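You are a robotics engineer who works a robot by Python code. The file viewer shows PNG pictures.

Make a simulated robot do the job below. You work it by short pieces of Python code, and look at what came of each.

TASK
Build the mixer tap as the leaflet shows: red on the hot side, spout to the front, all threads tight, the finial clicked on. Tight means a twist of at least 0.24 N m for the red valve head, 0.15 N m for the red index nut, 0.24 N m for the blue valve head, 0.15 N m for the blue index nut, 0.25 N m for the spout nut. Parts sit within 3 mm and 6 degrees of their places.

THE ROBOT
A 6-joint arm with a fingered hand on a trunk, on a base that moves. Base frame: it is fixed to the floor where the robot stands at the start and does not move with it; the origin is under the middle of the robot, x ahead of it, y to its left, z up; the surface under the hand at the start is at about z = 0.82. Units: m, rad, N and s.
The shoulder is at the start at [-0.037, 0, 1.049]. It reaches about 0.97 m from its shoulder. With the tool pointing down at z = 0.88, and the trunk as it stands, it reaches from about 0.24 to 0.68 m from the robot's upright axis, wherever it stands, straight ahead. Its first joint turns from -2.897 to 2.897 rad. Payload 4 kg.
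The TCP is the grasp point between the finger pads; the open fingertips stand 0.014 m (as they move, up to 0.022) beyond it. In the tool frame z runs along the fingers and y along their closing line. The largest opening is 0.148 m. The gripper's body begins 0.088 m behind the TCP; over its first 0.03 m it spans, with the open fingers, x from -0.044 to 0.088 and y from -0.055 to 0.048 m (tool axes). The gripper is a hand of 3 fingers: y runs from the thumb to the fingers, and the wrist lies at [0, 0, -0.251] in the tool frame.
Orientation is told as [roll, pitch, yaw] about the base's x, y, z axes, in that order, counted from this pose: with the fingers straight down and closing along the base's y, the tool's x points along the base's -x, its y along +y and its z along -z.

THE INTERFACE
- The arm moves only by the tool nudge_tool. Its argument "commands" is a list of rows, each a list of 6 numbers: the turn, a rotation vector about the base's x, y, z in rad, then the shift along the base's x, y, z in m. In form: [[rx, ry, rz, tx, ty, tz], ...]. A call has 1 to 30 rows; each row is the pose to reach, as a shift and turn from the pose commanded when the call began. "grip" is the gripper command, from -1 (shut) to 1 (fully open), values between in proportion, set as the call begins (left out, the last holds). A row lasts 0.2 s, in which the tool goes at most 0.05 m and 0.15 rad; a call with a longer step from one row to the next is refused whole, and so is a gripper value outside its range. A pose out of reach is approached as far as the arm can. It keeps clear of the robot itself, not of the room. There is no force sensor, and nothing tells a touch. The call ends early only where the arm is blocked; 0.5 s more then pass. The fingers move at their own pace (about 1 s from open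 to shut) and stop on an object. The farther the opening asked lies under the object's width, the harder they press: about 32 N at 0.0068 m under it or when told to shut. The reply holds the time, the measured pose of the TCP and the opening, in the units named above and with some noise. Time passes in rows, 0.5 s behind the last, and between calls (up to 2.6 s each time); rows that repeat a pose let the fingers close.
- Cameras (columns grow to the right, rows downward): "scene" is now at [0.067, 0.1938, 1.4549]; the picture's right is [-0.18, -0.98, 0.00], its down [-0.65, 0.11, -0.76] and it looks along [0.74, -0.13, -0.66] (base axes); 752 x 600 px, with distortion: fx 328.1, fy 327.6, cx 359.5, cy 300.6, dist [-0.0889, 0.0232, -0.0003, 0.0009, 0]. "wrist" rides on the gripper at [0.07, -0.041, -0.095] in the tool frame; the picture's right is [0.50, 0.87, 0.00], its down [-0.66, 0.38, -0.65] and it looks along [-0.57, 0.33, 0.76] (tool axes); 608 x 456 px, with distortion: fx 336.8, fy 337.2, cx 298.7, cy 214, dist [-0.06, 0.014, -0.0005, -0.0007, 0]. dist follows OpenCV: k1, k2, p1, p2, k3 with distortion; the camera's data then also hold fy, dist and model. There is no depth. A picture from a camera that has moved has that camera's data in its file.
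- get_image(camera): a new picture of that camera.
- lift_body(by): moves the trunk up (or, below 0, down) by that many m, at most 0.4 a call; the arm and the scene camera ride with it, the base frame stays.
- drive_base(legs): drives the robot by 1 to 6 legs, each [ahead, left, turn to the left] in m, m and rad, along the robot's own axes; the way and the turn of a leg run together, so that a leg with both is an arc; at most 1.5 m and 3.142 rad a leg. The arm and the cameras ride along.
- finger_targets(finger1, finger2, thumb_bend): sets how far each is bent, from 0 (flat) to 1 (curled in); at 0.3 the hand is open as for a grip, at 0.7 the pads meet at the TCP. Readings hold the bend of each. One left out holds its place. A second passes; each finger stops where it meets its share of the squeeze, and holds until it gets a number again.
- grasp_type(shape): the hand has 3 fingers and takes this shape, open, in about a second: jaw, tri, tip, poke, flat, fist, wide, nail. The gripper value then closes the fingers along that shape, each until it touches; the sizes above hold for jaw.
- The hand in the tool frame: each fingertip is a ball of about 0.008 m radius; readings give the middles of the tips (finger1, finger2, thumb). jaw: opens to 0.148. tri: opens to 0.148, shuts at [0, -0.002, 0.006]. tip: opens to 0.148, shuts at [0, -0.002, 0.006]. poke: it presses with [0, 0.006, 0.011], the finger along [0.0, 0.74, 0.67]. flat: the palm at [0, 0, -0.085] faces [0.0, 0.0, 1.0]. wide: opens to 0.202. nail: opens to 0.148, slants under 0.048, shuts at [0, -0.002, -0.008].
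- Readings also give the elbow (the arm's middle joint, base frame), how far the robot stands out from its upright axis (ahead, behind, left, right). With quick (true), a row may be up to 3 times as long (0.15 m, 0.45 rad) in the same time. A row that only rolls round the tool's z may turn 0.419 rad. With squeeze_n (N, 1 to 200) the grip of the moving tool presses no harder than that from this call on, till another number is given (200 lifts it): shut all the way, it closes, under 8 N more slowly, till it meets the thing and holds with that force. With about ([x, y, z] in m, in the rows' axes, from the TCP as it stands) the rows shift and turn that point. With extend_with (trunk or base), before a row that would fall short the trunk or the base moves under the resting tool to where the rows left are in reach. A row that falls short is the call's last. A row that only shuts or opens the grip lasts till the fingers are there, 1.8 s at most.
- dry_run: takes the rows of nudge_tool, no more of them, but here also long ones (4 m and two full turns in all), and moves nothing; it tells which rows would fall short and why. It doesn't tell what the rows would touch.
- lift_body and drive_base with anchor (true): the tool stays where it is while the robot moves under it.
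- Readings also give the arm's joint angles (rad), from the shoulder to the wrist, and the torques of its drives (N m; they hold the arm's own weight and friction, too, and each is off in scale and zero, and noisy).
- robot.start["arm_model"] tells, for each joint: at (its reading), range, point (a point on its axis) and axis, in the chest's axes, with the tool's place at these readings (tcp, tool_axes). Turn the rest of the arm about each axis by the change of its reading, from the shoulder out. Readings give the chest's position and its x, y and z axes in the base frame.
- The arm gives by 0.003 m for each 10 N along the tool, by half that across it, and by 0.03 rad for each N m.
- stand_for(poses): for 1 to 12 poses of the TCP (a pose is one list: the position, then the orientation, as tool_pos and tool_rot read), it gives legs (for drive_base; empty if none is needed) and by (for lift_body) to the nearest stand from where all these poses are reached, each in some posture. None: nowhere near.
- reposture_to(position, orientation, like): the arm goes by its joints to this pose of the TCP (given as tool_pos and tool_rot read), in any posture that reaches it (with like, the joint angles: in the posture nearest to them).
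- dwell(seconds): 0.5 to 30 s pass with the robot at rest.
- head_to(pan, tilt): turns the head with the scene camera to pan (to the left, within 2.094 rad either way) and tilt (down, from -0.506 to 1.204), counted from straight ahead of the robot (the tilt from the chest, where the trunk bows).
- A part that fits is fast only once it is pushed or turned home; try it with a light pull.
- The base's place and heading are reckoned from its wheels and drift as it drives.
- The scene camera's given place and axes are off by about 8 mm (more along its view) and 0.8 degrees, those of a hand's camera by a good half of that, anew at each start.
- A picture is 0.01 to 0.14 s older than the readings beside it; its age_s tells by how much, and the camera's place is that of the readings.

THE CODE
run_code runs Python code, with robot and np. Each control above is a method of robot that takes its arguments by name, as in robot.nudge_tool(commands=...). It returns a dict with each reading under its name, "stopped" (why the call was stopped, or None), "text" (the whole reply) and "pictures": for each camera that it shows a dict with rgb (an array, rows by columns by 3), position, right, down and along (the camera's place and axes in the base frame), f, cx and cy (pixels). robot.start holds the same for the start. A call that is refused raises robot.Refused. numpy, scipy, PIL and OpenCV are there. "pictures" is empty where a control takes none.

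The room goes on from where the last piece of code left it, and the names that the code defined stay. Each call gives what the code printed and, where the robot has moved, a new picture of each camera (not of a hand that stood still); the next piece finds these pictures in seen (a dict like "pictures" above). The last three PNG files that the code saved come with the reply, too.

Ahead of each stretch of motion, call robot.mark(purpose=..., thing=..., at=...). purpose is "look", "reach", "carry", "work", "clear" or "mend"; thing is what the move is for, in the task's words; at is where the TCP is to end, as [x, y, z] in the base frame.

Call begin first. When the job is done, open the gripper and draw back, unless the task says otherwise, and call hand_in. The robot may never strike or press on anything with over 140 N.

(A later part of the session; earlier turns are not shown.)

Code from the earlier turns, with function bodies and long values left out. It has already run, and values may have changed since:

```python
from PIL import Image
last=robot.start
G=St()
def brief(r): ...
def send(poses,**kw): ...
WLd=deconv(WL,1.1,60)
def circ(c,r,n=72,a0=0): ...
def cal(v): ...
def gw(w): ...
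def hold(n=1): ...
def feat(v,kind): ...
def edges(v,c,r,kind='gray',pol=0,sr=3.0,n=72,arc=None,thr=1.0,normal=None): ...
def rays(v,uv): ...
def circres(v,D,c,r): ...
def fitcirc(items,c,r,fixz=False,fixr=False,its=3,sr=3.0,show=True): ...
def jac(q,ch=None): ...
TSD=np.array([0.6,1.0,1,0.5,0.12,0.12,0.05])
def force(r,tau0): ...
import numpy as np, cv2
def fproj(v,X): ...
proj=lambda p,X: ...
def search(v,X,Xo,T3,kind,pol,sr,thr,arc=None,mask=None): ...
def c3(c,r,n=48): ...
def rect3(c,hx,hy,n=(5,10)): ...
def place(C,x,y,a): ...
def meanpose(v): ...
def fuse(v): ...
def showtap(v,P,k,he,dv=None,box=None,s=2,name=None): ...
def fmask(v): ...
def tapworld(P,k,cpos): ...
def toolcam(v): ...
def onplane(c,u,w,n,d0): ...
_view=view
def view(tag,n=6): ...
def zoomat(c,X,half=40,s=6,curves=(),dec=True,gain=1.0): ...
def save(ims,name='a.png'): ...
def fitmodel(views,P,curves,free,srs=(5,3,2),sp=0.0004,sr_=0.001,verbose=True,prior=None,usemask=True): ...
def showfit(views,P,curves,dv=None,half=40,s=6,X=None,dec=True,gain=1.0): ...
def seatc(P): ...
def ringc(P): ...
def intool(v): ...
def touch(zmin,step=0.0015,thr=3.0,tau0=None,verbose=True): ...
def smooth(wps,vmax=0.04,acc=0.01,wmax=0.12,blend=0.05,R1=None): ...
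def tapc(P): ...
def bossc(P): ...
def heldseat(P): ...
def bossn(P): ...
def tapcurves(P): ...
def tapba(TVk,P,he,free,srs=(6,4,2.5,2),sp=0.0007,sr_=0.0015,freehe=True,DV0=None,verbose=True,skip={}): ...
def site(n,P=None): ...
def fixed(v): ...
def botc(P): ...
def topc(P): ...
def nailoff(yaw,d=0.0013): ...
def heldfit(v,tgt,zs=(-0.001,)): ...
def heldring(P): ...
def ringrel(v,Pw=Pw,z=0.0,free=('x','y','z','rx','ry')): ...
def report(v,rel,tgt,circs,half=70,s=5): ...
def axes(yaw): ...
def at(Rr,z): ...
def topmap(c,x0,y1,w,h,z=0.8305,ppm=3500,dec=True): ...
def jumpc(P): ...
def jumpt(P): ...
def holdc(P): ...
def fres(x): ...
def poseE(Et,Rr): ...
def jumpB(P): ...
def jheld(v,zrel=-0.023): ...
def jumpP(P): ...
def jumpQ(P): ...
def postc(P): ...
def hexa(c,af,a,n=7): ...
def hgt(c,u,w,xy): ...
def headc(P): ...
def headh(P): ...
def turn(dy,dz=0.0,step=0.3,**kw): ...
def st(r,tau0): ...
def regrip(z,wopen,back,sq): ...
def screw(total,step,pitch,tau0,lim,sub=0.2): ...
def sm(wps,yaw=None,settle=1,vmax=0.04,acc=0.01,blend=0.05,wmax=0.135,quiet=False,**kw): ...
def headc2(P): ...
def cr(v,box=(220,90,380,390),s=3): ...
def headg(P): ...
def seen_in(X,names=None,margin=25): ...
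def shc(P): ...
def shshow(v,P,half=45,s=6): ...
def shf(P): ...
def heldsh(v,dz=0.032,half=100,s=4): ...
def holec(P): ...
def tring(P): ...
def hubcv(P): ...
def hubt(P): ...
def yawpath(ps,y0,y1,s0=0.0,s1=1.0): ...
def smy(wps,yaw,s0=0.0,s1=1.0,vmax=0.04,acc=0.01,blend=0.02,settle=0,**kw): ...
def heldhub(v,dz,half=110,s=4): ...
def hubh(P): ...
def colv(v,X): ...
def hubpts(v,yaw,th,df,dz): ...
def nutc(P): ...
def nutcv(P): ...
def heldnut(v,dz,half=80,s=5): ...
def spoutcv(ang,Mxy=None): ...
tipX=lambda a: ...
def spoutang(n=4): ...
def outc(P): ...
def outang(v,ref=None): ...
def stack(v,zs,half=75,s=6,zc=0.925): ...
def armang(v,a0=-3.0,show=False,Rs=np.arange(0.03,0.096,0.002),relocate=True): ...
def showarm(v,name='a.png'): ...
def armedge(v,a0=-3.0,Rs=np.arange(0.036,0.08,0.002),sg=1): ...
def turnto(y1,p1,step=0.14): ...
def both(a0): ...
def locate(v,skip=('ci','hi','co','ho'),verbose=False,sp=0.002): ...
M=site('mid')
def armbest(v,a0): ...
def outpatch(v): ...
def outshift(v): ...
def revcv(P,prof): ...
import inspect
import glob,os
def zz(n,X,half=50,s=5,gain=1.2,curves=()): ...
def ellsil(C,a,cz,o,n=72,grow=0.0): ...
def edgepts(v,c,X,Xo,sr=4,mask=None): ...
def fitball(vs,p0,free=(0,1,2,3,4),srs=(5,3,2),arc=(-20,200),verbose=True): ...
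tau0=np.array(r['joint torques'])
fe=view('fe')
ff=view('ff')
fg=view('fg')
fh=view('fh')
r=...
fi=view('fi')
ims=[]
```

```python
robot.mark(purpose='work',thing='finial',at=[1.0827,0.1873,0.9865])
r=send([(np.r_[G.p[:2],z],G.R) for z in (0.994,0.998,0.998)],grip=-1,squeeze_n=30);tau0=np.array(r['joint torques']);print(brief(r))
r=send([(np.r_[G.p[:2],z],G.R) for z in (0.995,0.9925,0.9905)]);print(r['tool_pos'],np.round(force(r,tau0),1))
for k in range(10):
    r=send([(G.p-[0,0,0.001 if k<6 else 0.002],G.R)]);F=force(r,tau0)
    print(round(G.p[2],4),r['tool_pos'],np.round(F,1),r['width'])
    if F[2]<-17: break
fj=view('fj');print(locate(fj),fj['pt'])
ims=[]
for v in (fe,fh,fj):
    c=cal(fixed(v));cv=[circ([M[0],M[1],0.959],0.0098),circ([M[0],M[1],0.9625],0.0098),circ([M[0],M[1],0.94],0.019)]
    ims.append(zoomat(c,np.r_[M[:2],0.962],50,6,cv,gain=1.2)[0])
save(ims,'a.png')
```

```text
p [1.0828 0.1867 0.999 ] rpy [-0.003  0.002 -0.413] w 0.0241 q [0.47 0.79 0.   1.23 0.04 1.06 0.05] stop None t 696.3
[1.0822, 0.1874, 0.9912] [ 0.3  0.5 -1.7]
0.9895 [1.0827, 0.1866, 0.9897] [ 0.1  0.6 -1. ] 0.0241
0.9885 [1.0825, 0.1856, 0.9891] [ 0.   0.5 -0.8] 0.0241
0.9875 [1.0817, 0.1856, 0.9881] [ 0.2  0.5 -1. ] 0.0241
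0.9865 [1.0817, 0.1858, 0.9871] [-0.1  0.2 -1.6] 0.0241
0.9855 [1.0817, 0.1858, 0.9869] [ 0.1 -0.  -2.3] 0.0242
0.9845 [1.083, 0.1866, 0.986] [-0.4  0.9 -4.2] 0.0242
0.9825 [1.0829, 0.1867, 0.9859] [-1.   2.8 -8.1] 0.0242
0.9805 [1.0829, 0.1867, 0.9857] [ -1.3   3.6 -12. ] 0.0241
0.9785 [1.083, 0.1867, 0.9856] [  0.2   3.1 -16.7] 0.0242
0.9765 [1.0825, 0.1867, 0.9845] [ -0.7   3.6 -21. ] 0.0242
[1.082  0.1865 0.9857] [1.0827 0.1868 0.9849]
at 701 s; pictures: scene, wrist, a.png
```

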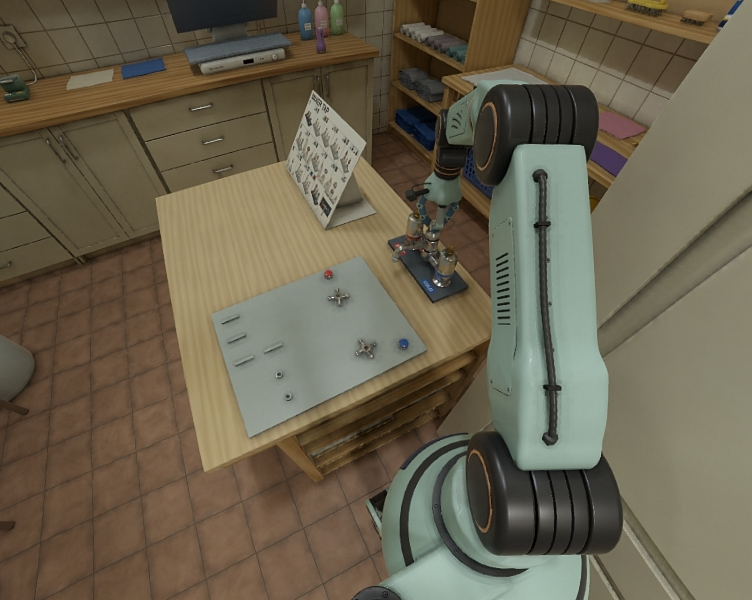

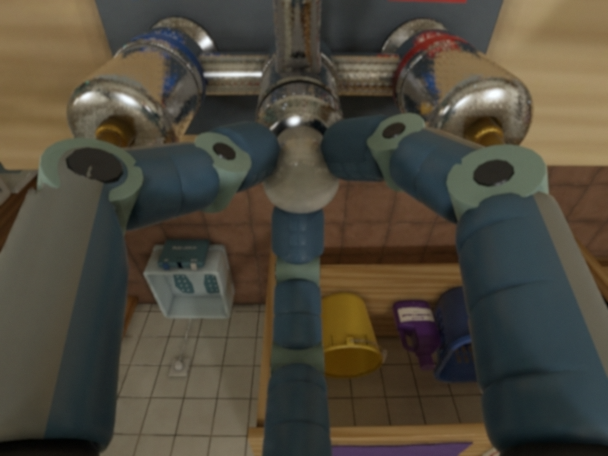

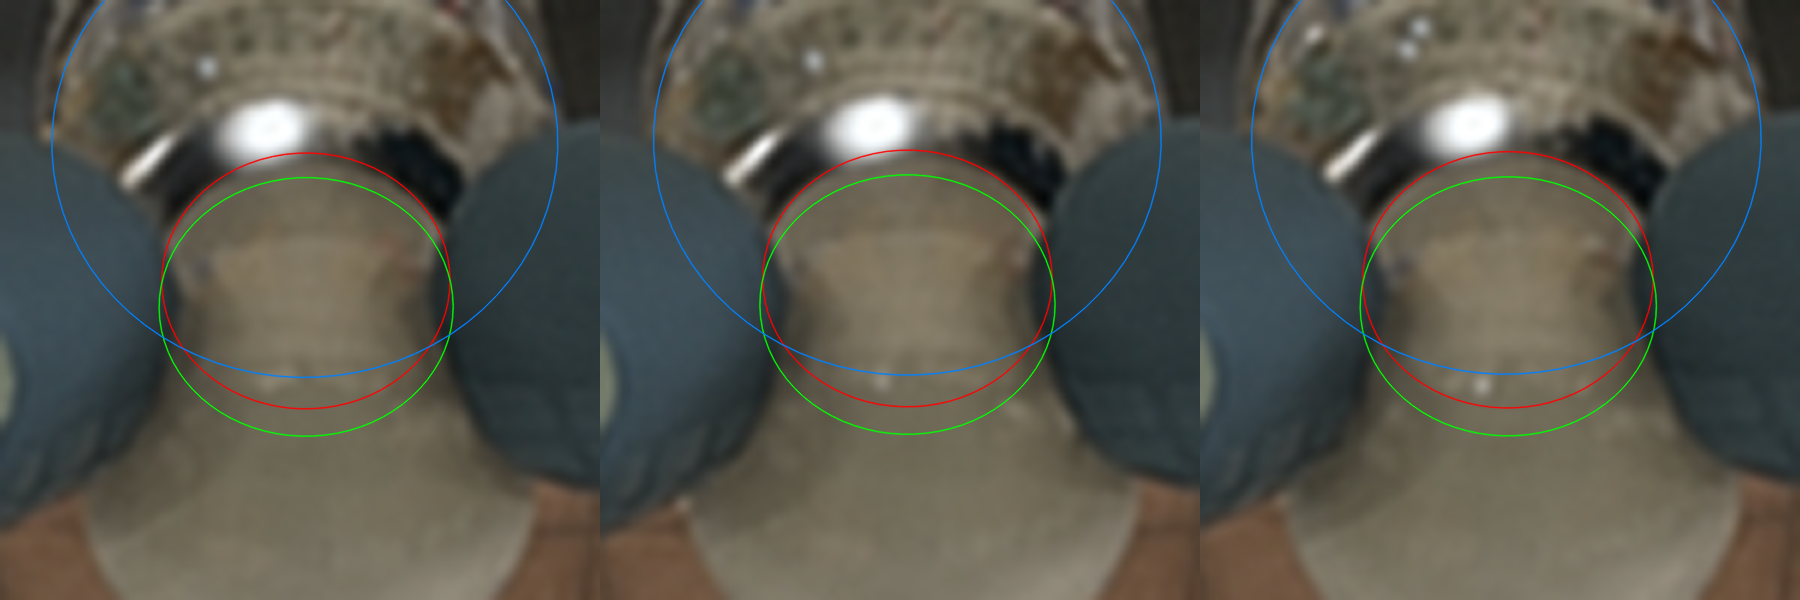

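```python
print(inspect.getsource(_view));print(TSD)
np.set_printoptions(linewidth=200,suppress=True)
for p,R,r in G.log[-40:]:
    print(round(p[2],4),np.round(r['tool_pos'],4),np.round(np.array(r['joint torques'])-tau0,2),np.round(force(r,tau0),1),r['clock'])
print(np.round(jac(last['joint angles'])[:3],3))
print({k:(v if np.size(v)<20 else '..') for k,v in fh.items() if not isinstance(v,(list,dict))}.keys())
```

```text
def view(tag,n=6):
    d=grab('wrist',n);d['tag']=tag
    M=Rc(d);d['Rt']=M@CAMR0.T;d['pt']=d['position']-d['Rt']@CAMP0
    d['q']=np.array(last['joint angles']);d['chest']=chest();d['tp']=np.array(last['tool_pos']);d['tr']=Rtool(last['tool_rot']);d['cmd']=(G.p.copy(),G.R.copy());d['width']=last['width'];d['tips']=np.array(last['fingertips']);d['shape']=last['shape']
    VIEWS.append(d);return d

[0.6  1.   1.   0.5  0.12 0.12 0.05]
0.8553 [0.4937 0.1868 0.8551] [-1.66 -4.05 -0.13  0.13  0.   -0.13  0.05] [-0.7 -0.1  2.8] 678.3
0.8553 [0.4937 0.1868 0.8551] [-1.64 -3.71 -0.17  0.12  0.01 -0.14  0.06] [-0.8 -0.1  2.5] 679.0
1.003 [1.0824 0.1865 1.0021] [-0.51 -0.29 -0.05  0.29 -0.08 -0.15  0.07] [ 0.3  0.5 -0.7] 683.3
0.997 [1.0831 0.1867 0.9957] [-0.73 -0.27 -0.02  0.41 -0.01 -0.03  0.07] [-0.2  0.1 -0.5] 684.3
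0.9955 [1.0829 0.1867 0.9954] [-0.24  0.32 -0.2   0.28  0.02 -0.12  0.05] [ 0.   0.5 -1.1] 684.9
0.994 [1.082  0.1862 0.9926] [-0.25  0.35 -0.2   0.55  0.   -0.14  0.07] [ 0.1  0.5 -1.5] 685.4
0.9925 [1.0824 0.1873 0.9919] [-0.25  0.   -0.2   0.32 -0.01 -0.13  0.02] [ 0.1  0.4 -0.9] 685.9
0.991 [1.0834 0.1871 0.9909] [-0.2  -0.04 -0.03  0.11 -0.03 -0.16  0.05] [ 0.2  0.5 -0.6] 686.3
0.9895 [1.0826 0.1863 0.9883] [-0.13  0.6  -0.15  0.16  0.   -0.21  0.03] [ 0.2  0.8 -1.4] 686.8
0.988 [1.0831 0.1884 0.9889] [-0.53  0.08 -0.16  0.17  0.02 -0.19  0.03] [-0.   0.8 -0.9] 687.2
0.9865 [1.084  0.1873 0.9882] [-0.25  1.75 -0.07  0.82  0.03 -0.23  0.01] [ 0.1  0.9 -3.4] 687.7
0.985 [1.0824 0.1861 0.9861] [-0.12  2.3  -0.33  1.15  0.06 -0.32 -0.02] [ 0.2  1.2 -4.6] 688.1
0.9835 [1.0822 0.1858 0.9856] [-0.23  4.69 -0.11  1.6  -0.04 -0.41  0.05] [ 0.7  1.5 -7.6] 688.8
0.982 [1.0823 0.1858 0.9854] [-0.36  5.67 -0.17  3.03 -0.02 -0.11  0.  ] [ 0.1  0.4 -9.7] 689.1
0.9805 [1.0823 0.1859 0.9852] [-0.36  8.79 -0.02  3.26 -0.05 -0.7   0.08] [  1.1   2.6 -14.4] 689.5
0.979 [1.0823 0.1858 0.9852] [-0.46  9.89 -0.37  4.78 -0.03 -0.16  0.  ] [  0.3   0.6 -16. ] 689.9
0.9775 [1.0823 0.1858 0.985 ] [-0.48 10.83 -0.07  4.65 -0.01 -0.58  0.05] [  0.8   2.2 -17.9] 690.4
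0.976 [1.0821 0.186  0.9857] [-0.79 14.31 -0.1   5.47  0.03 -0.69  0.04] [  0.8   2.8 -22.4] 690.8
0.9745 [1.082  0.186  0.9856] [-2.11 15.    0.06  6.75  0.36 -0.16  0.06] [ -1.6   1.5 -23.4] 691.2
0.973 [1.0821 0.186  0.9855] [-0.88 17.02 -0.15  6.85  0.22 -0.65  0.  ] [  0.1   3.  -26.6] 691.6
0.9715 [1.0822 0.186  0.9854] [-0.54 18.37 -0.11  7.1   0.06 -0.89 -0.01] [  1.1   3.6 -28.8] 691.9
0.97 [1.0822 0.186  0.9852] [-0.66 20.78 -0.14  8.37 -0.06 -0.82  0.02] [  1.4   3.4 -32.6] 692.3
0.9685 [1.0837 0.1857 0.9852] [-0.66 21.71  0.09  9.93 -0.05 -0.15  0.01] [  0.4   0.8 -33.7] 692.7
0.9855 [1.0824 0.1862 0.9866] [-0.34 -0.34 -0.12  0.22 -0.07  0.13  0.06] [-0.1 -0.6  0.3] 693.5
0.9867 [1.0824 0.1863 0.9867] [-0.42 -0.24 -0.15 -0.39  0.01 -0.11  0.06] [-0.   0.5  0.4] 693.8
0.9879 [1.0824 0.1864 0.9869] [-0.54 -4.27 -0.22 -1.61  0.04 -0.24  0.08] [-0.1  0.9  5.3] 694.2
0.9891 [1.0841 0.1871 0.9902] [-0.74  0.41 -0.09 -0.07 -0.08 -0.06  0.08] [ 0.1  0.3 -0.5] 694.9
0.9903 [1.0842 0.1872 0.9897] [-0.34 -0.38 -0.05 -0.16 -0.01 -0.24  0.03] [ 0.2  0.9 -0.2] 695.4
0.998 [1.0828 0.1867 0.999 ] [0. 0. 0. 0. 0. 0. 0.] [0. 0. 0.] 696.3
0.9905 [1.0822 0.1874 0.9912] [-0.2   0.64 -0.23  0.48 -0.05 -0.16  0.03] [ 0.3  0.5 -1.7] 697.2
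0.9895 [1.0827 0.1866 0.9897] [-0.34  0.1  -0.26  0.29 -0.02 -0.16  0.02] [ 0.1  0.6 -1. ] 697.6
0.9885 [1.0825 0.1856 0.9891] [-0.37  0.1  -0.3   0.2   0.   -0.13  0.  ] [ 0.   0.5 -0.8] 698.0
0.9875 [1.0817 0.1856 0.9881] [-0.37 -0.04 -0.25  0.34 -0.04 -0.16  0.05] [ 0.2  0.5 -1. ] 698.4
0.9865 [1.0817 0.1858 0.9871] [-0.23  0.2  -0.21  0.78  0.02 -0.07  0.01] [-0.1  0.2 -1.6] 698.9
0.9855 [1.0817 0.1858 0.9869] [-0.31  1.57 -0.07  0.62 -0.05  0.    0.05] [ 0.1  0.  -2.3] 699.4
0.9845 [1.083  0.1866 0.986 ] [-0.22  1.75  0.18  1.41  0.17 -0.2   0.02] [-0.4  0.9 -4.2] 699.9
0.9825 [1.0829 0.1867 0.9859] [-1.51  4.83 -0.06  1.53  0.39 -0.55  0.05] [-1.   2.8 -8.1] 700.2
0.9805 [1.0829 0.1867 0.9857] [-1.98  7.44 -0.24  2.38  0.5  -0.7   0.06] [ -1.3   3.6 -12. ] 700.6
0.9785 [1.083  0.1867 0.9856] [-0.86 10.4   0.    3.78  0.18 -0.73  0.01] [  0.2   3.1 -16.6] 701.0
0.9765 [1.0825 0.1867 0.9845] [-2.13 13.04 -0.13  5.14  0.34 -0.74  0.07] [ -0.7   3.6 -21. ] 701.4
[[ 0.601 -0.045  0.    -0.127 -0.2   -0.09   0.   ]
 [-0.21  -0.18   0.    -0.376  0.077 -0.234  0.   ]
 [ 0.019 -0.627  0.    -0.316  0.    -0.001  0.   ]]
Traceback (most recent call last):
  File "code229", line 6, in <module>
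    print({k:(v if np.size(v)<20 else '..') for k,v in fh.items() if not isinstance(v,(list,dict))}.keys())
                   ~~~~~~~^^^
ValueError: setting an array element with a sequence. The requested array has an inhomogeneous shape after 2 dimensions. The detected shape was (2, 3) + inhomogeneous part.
at 701 s; pictures: none, as the robot has not moved
```

```python
r=send([(np.r_[G.p[:2],z],G.R) for z in (0.981,0.9855,0.9865)]);print(r['tool_pos'],np.round(force(r,tau0),1),r['width'])
for k in range(3):
    r=send([(G.p+[0,0,0.0006],G.R)]);F=force(r,tau0)
    print(round(G.p[2],4),r['tool_pos'],np.round(F,1),np.round(np.array(r['joint torques'])-tau0,2))
    if F[2]>4.5: break
fk=view('fk');print(locate(fk),fk['pt'])
ims=[]
for v in (fh,fj,fk):
    c=cal(fixed(v));cv=[circ([M[0],M[1],0.959],0.0098),circ([M[0],M[1],0.9625],0.0098),circ([M[0],M[1],0.94],0.019)]
    ims.append(zoomat(c,np.r_[M[:2],0.962],50,6,cv,gain=1.2)[0])
save(ims,'a.png')
```

```text
[1.0828, 0.1871, 0.9866] [-1.9  2.6 -0.7] 0.0241
0.9871 [1.0829, 0.1871, 0.9868] [-0.1  2.1  1.7] [-0.19 -1.87 -0.19 -1.05  0.22 -0.49  0.  ]
0.9877 [1.0829, 0.1872, 0.9868] [0.2 3.  1.1] [-0.75 -1.33 -0.2  -1.45  0.18 -0.73  0.02]
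0.9883 [1.0829, 0.1872, 0.9869] [0.4 2.4 4.9] [-0.04 -4.03 -0.29 -2.25  0.13 -0.61 -0.01]
[1.0826 0.1869 0.9866] [1.0834 0.1873 0.9868]
at 703 s; pictures: scene, wrist, a.png
```

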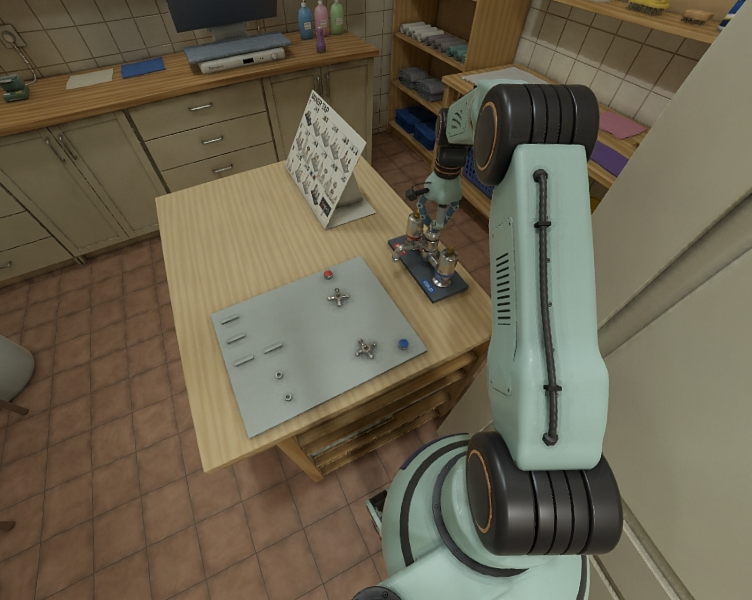

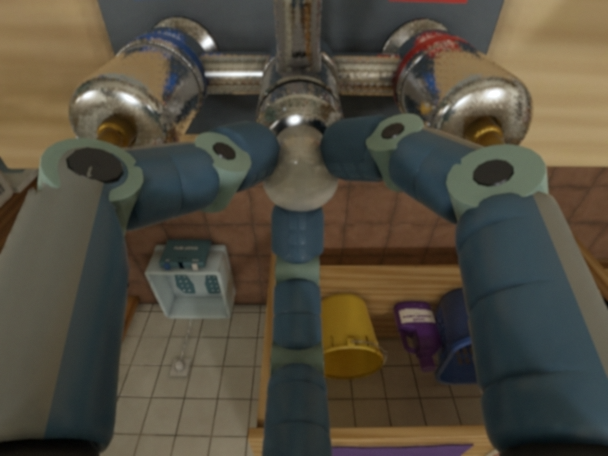

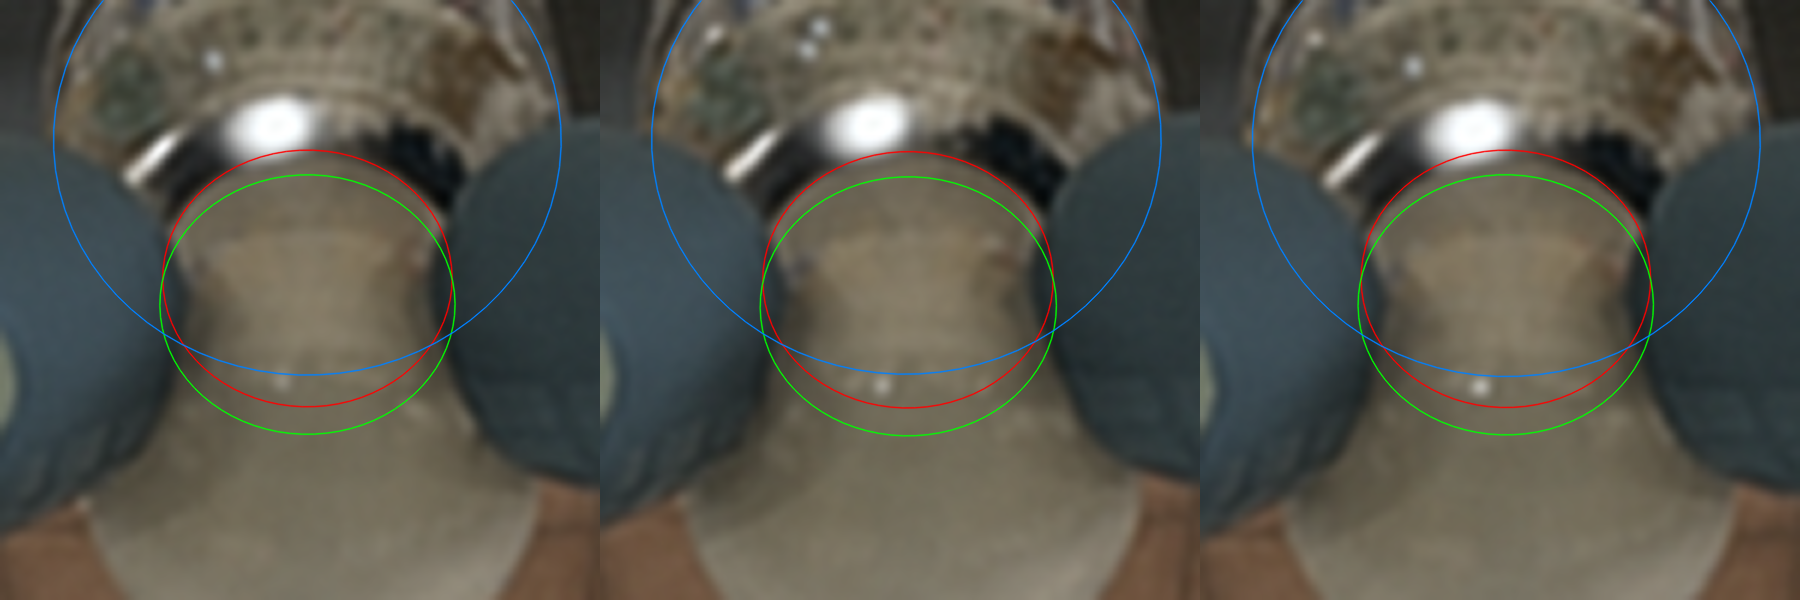

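```python
for k in range(5):
    r=send([(G.p+[0,0,0.0006],G.R)]);F=force(r,tau0)
    print(round(G.p[2],4),r['tool_pos'],np.round(F,1),np.round(np.array(r['joint torques'])-tau0,2),r['clock'])
    if F[2]>10 or r['tool_pos'][2]>0.9886: break
fl=view('fl');print(locate(fl),fl['pt'])
ims=[]
for v in (fi,fk,fl):
    c=cal(fixed(v));cv=[circ([M[0],M[1],0.959],0.0098),circ([M[0],M[1],0.9625],0.0098),circ([M[0],M[1],0.94],0.019)]
    ims.append(zoomat(c,np.r_[M[:2],0.962],50,6,cv,gain=1.2)[0])
save(ims,'a.png')
```

```text
Traceback (most recent call last):
  File "code231", line 2, in <module>
    r=send([(G.p+[0,0,0.0006],G.R)]);F=force(r,tau0)
                                       ~~~~~^^^^^^^^
  File "code37", line 10, in force
    J=jac(r['joint angles']);d=np.array(r['joint torques'])-tau0;idx=[0,1,3,4,5]
  File "code37", line 3, in jac
    cp,cR=ch or chest();p,R=fk(q);J=np.zeros((6,7))
                            ~~^^^
TypeError: 'dict' object is not callable
at 703 s; pictures: scene, wrist
```

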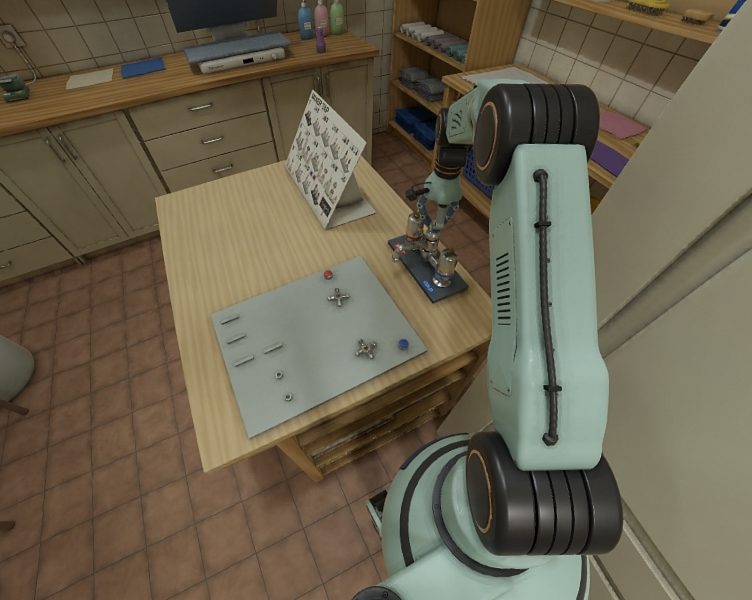

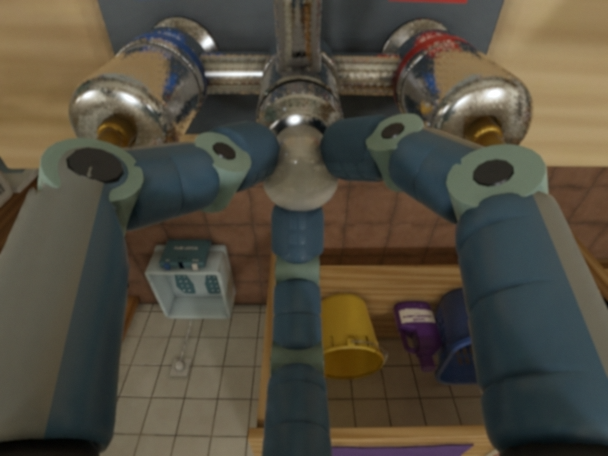

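```python
import linecache,re,ast
vfk=fk
for i in range(1,232):
    src=''.join(linecache.getlines('code%d'%i))
    for m in re.finditer(r'^def (f[a-l])\(',src,re.M): print(i,m.group(1))
    if re.search(r'^def fk\(',src,re.M):
        t=ast.parse(src)
        for n in t.body:
            if isinstance(n,ast.FunctionDef) and n.name=='fk': fksrc=ast.get_source_segment(src,n)
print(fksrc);exec(fksrc)
print(G.p,last['tool_pos'],np.round(force(last,tau0),1))
```

```text
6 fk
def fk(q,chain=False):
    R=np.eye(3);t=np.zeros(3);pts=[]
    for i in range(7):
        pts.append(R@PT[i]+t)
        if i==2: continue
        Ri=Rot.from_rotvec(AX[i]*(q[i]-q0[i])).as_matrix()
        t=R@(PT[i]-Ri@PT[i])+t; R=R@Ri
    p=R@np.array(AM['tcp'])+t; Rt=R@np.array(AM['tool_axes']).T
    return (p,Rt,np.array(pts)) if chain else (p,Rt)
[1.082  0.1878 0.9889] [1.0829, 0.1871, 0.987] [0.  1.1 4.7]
at 703 s; pictures: none, as the robot has not moved
```

```python
for k in range(4):
    r=send([(G.p+[0,0,0.0006],G.R)]);F=force(r,tau0)
    print(round(G.p[2],4),r['tool_pos'],np.round(F,1),np.round(np.array(r['joint torques'])-tau0,2),r['clock'])
    if F[2]>10 or r['tool_pos'][2]>0.9886: break
vfl=view('vfl');print(locate(vfl),vfl['pt'])
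ims=[]
for v in (fi,vfk,vfl):
    c=cal(fixed(v));cv=[circ([M[0],M[1],0.959],0.0098),circ([M[0],M[1],0.9625],0.0098),circ([M[0],M[1],0.94],0.019)]
    ims.append(zoomat(c,np.r_[M[:2],0.962],50,6,cv,gain=1.2)[0])
save(ims,'a.png')
```

```text
0.9895 [1.0828, 0.1872, 0.9871] [-1.9  1.6  6.8] [-1.54 -5.56 -0.17 -2.    0.49 -0.24  0.09] 703.6
0.9901 [1.083, 0.187, 0.991] [-0.1  1.2 -0.1] [-0.3  -0.11 -0.07 -0.39  0.12 -0.26  0.01] 704.0
[1.0819 0.1875 0.9909] [1.0824 0.1877 0.9903]
at 704 s; pictures: scene, wrist, a.png
```

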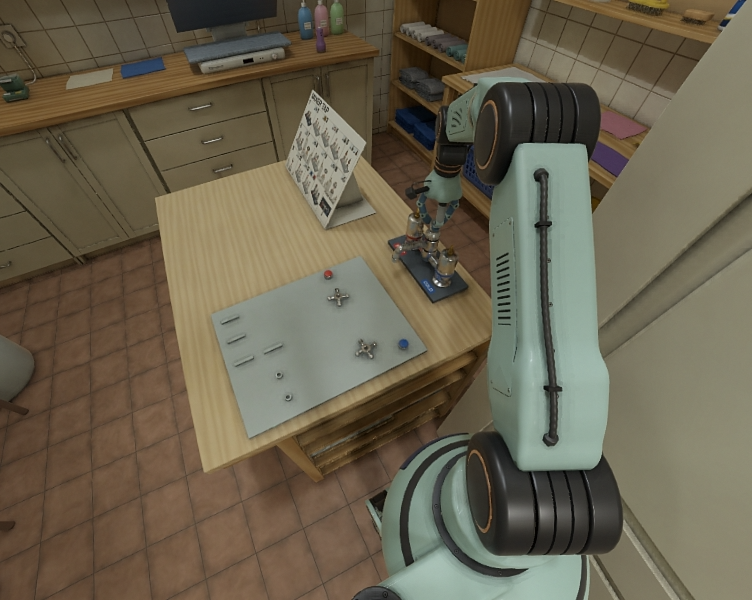

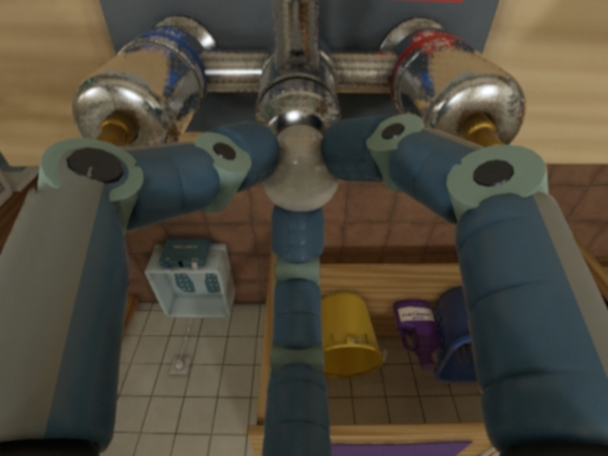

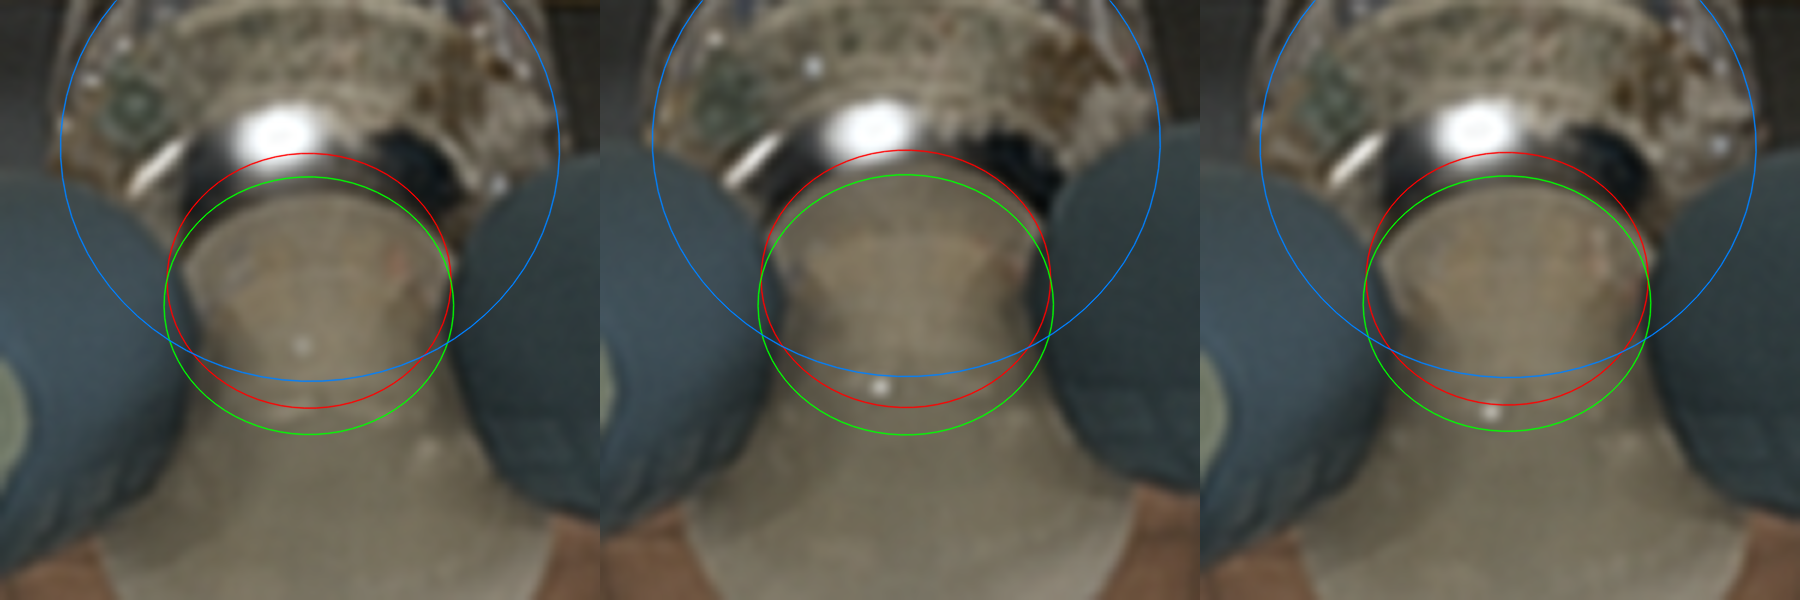

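```python
r=send([(np.r_[G.p[:2],z],G.R) for z in (0.994,0.998,0.998)]);tau0=np.array(r['joint torques']);print(brief(r))
r=send([(np.r_[G.p[:2],z],G.R) for z in (0.995,0.992,0.989,0.9865,0.984,0.981,0.978,0.976)]);print(r['tool_pos'],np.round(force(r,tau0),1),r['width'])
r=send([(np.r_[G.p[:2],z],G.R) for z in (0.981,0.985,0.9865,0.9873)]);print(r['tool_pos'],np.round(force(r,tau0),1),r['width'])
for k in range(2):
    r=send([(G.p+[0,0,0.0006],G.R)]);F=force(r,tau0)
    print(round(G.p[2],4),r['tool_pos'],np.round(F,1),np.round(np.array(r['joint torques'])-tau0,2))
    if F[2]>4: break
vfm=view('vfm');print(locate(vfm),vfm['pt'])
ims=[]
for v in (vfl,vfk,vfm):
    c=cal(fixed(v));cv=[circ([M[0],M[1],0.959],0.0098),circ([M[0],M[1],0.9625],0.0098),circ([M[0],M[1],0.94],0.019)]
    ims.append(zoomat(c,np.r_[M[:2],0.962],50,6,cv,gain=1.2)[0])
save(ims,'a.png')
```

```text
p [1.082  0.1867 0.9977] rpy [-0.003  0.001 -0.412] w 0.0237 q [0.47 0.79 0.   1.23 0.04 1.06 0.05] stop None t 704.6
[1.0832, 0.1872, 0.9847] [  1.3   3.7 -20.6] 0.0244
[1.0824, 0.1865, 0.9858] [-0.7  0.9  2.4] 0.0238
0.9879 [1.0824, 0.1865, 0.9858] [-0.5  1.6  2.4] [-0.72 -1.79  0.21 -1.26  0.21 -0.32  0.01]
0.9885 [1.0823, 0.1865, 0.986] [-2.1  1.4  6. ] [-1.89 -4.66  0.25 -1.83  0.49 -0.17  0.05]
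[1.0823 0.1866 0.9869] [1.0825 0.1871 0.9868]
at 708 s; pictures: scene, wrist, a.png
```

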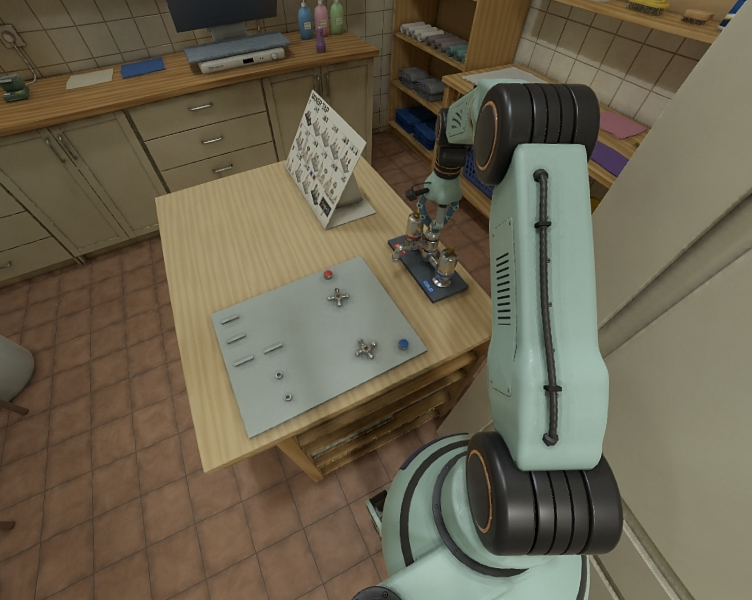

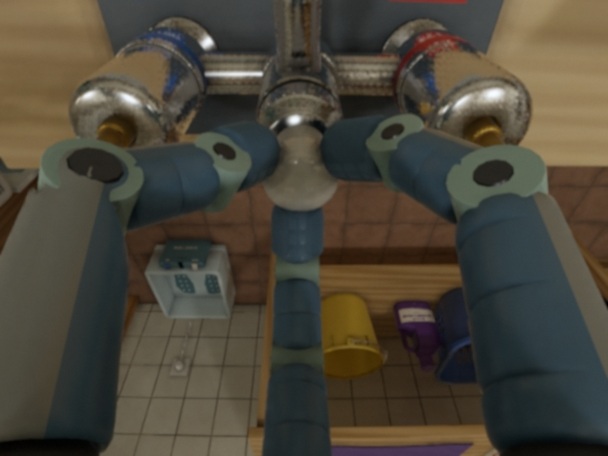

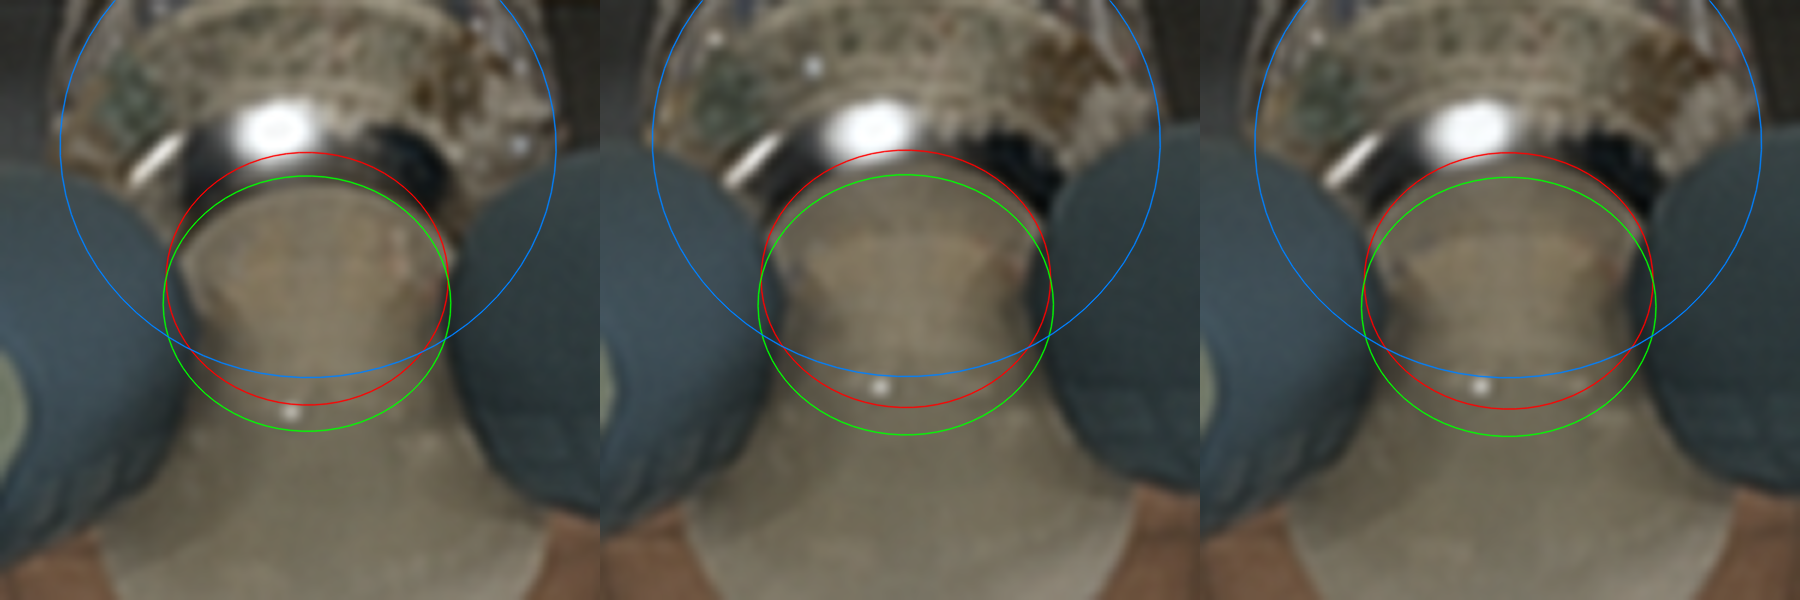

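```python
robot.mark(purpose='clear',thing='finial',at=[1.082,0.1878,1.02])
r=send([(np.r_[G.p[:2],0.985],G.R)]);print(np.round(force(r,tau0),1))
r=send([(np.r_[G.p[:2],z],G.R) for z in (0.9855,0.9865)],grip=gw(0.046));print(brief(r))
r=sm([[1.082,0.1878,1.022]],settle=0,vmax=0.02)
vfn=view('vfn');print(locate(vfn),vfn['pt'])
c=cal(fixed(vfn));q=np.r_[M[:2],0.982,0.0137,0.0125];p,_=fitball([fixed(vfn)],q,free=(0,1,3),srs=(4,3,2),arc=(0,359))
X,_=ellsil(q[:3],q[3],q[4],c['position'])
save([zoomat(c,np.r_[M[:2],0.97],60,6,[X,circ([M[0],M[1],0.94],0.019)],gain=1.2)[0],zoomat(c,np.r_[M[:2],0.97],60,6,[],gain=1.2)[0]],'a.png')
```

```text
[-0.   4.2 -3.3]
p [1.0825 0.1867 0.9857] rpy [-0.004  0.001 -0.412] w 0.0468 q [0.47 0.81 0.   1.24 0.04 1.03 0.04] stop None t 710.0
4 p [1.0818 0.1878 1.021 ] rpy [-0.004 -0.001 -0.412] w 0.0456 q [0.47 0.76 0.   1.22 0.04 1.1  0.05] stop None t 711.2
[1.0817 0.1872 1.0218] [1.0824 0.1876 1.0219]
[1081.75  187.28  982.     13.54   12.5 ] [58] 0.23
at 711 s; pictures: scene, wrist, a.png
```

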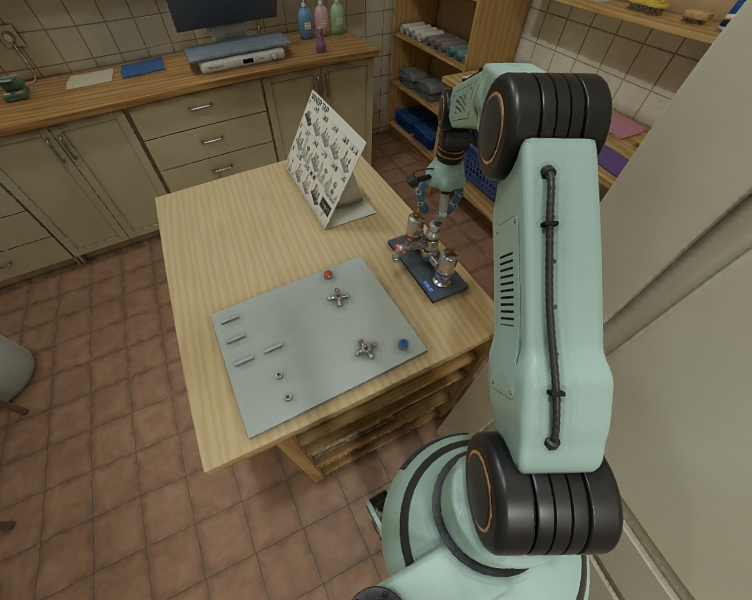

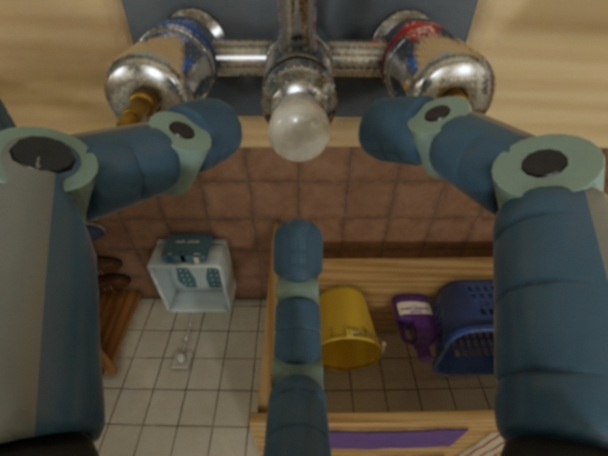

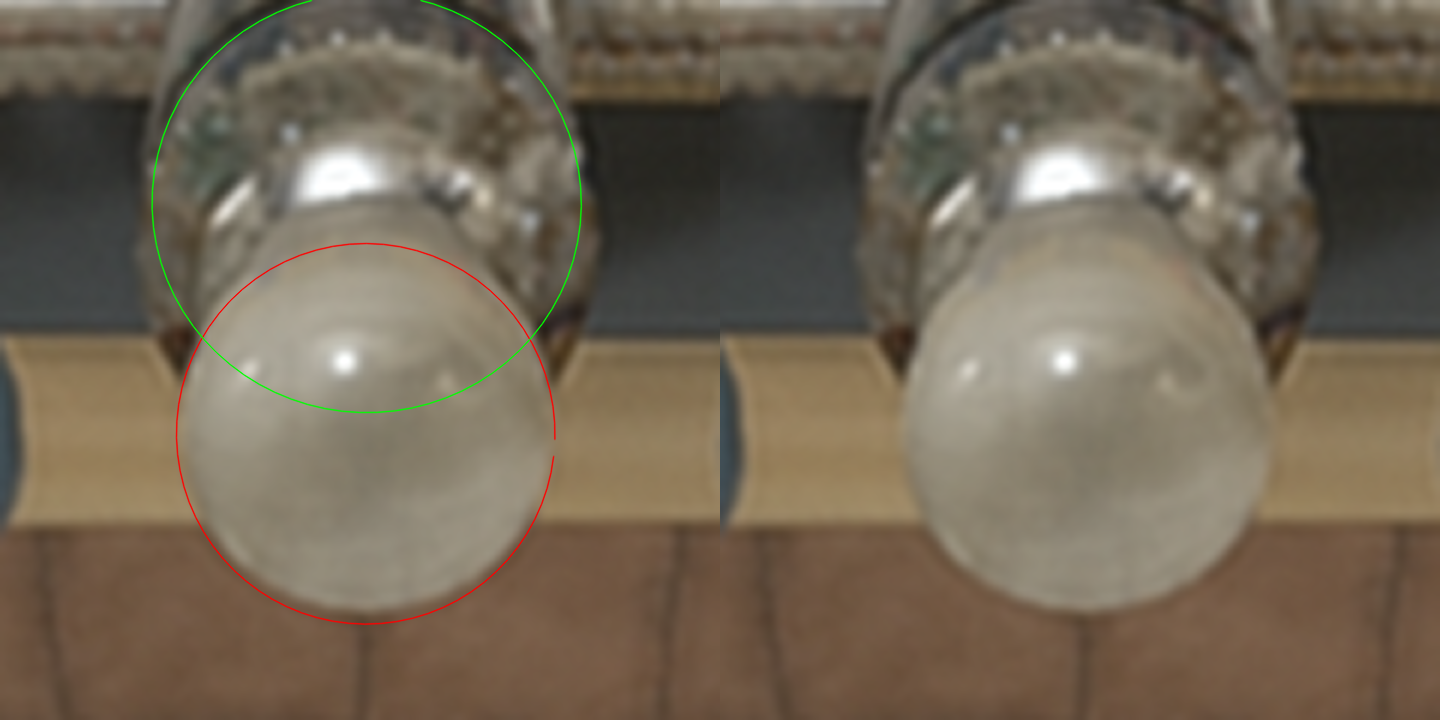

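```python
print(sorted(glob.glob('*.png'),key=os.path.getmtime))
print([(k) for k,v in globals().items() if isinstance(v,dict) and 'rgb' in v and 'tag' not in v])
save([zz(n,(0.82,-0.025,0.846),75,6,1.3) for n in ['h1b','nc']],'a.png')
```

```text
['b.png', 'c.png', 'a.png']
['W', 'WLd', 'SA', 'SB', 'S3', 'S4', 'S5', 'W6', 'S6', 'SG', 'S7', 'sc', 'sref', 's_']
at 711 s; pictures: a.png
```

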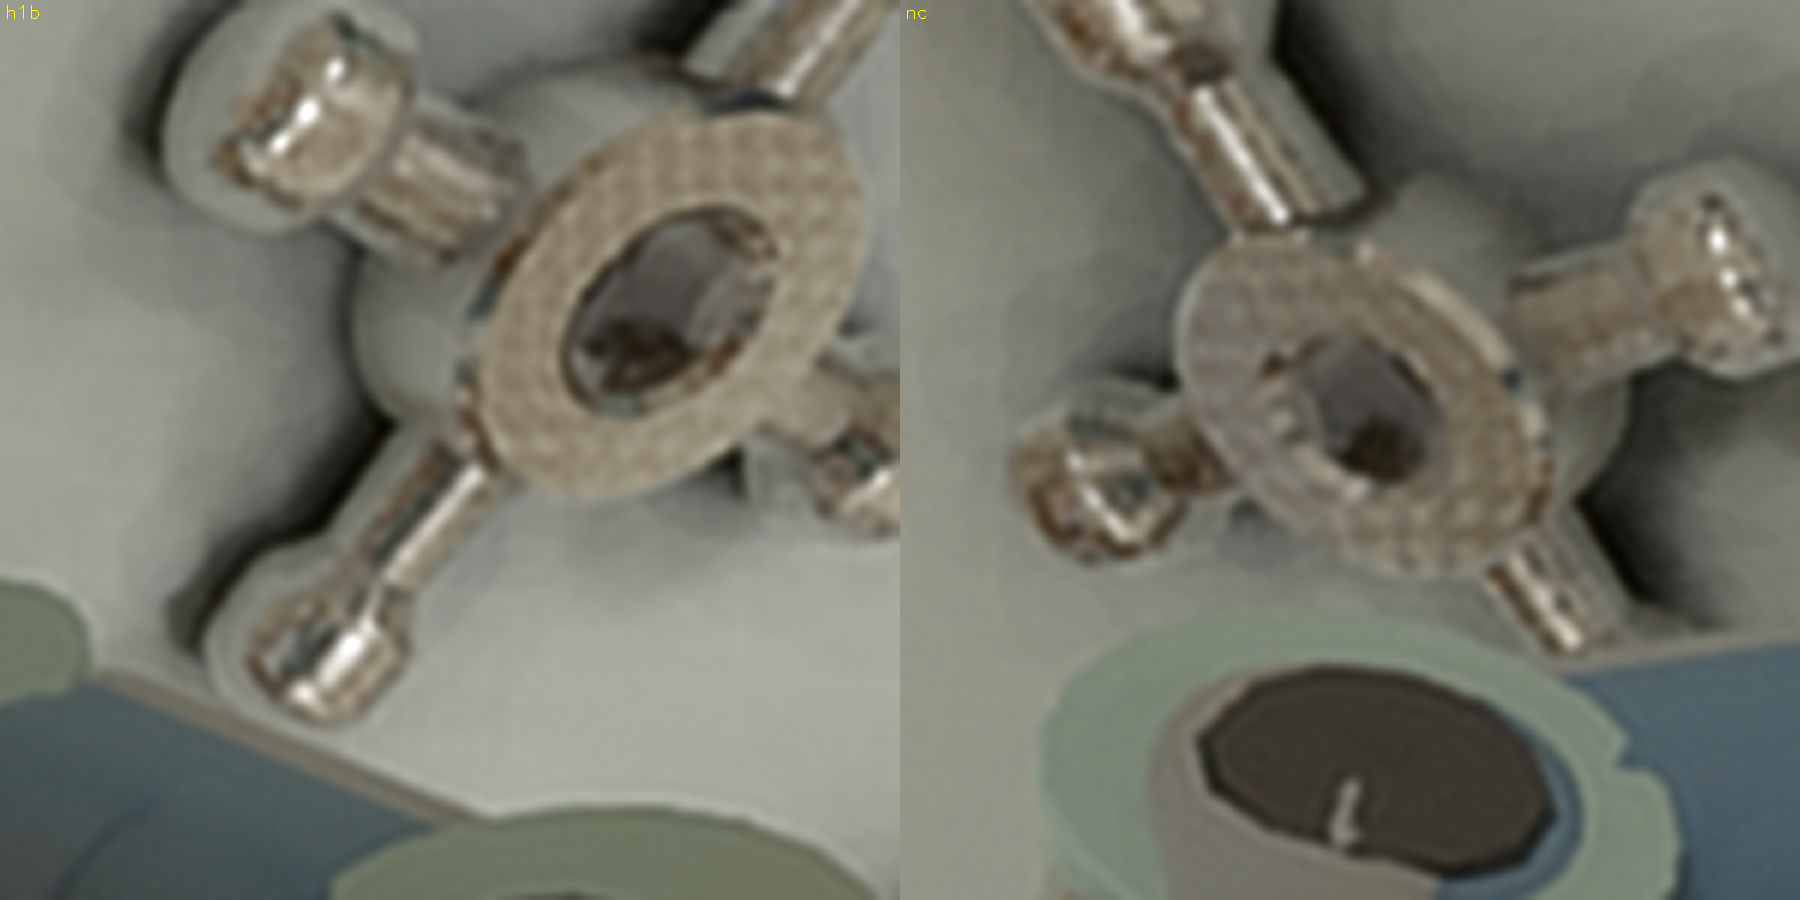

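```python
print(WLd['rgb'].shape, WLd['position'])
Image.fromarray(cv2.resize(WLd['rgb'],None,fx=3,fy=3,interpolation=cv2.INTER_CUBIC)).save('a.png')
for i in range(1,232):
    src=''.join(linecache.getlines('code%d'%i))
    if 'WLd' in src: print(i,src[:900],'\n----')
```

```text
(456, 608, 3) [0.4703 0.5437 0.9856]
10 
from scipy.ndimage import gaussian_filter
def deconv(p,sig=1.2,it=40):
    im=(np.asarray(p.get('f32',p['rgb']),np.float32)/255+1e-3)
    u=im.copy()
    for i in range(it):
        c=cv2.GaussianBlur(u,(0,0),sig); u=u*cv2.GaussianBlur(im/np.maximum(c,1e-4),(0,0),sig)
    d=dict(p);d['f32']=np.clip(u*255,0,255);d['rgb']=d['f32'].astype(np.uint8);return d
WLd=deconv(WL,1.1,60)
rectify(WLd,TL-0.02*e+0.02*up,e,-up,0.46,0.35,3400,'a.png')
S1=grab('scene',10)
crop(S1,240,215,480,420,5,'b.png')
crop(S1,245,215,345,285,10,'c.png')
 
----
at 711 s; pictures: a.png
```

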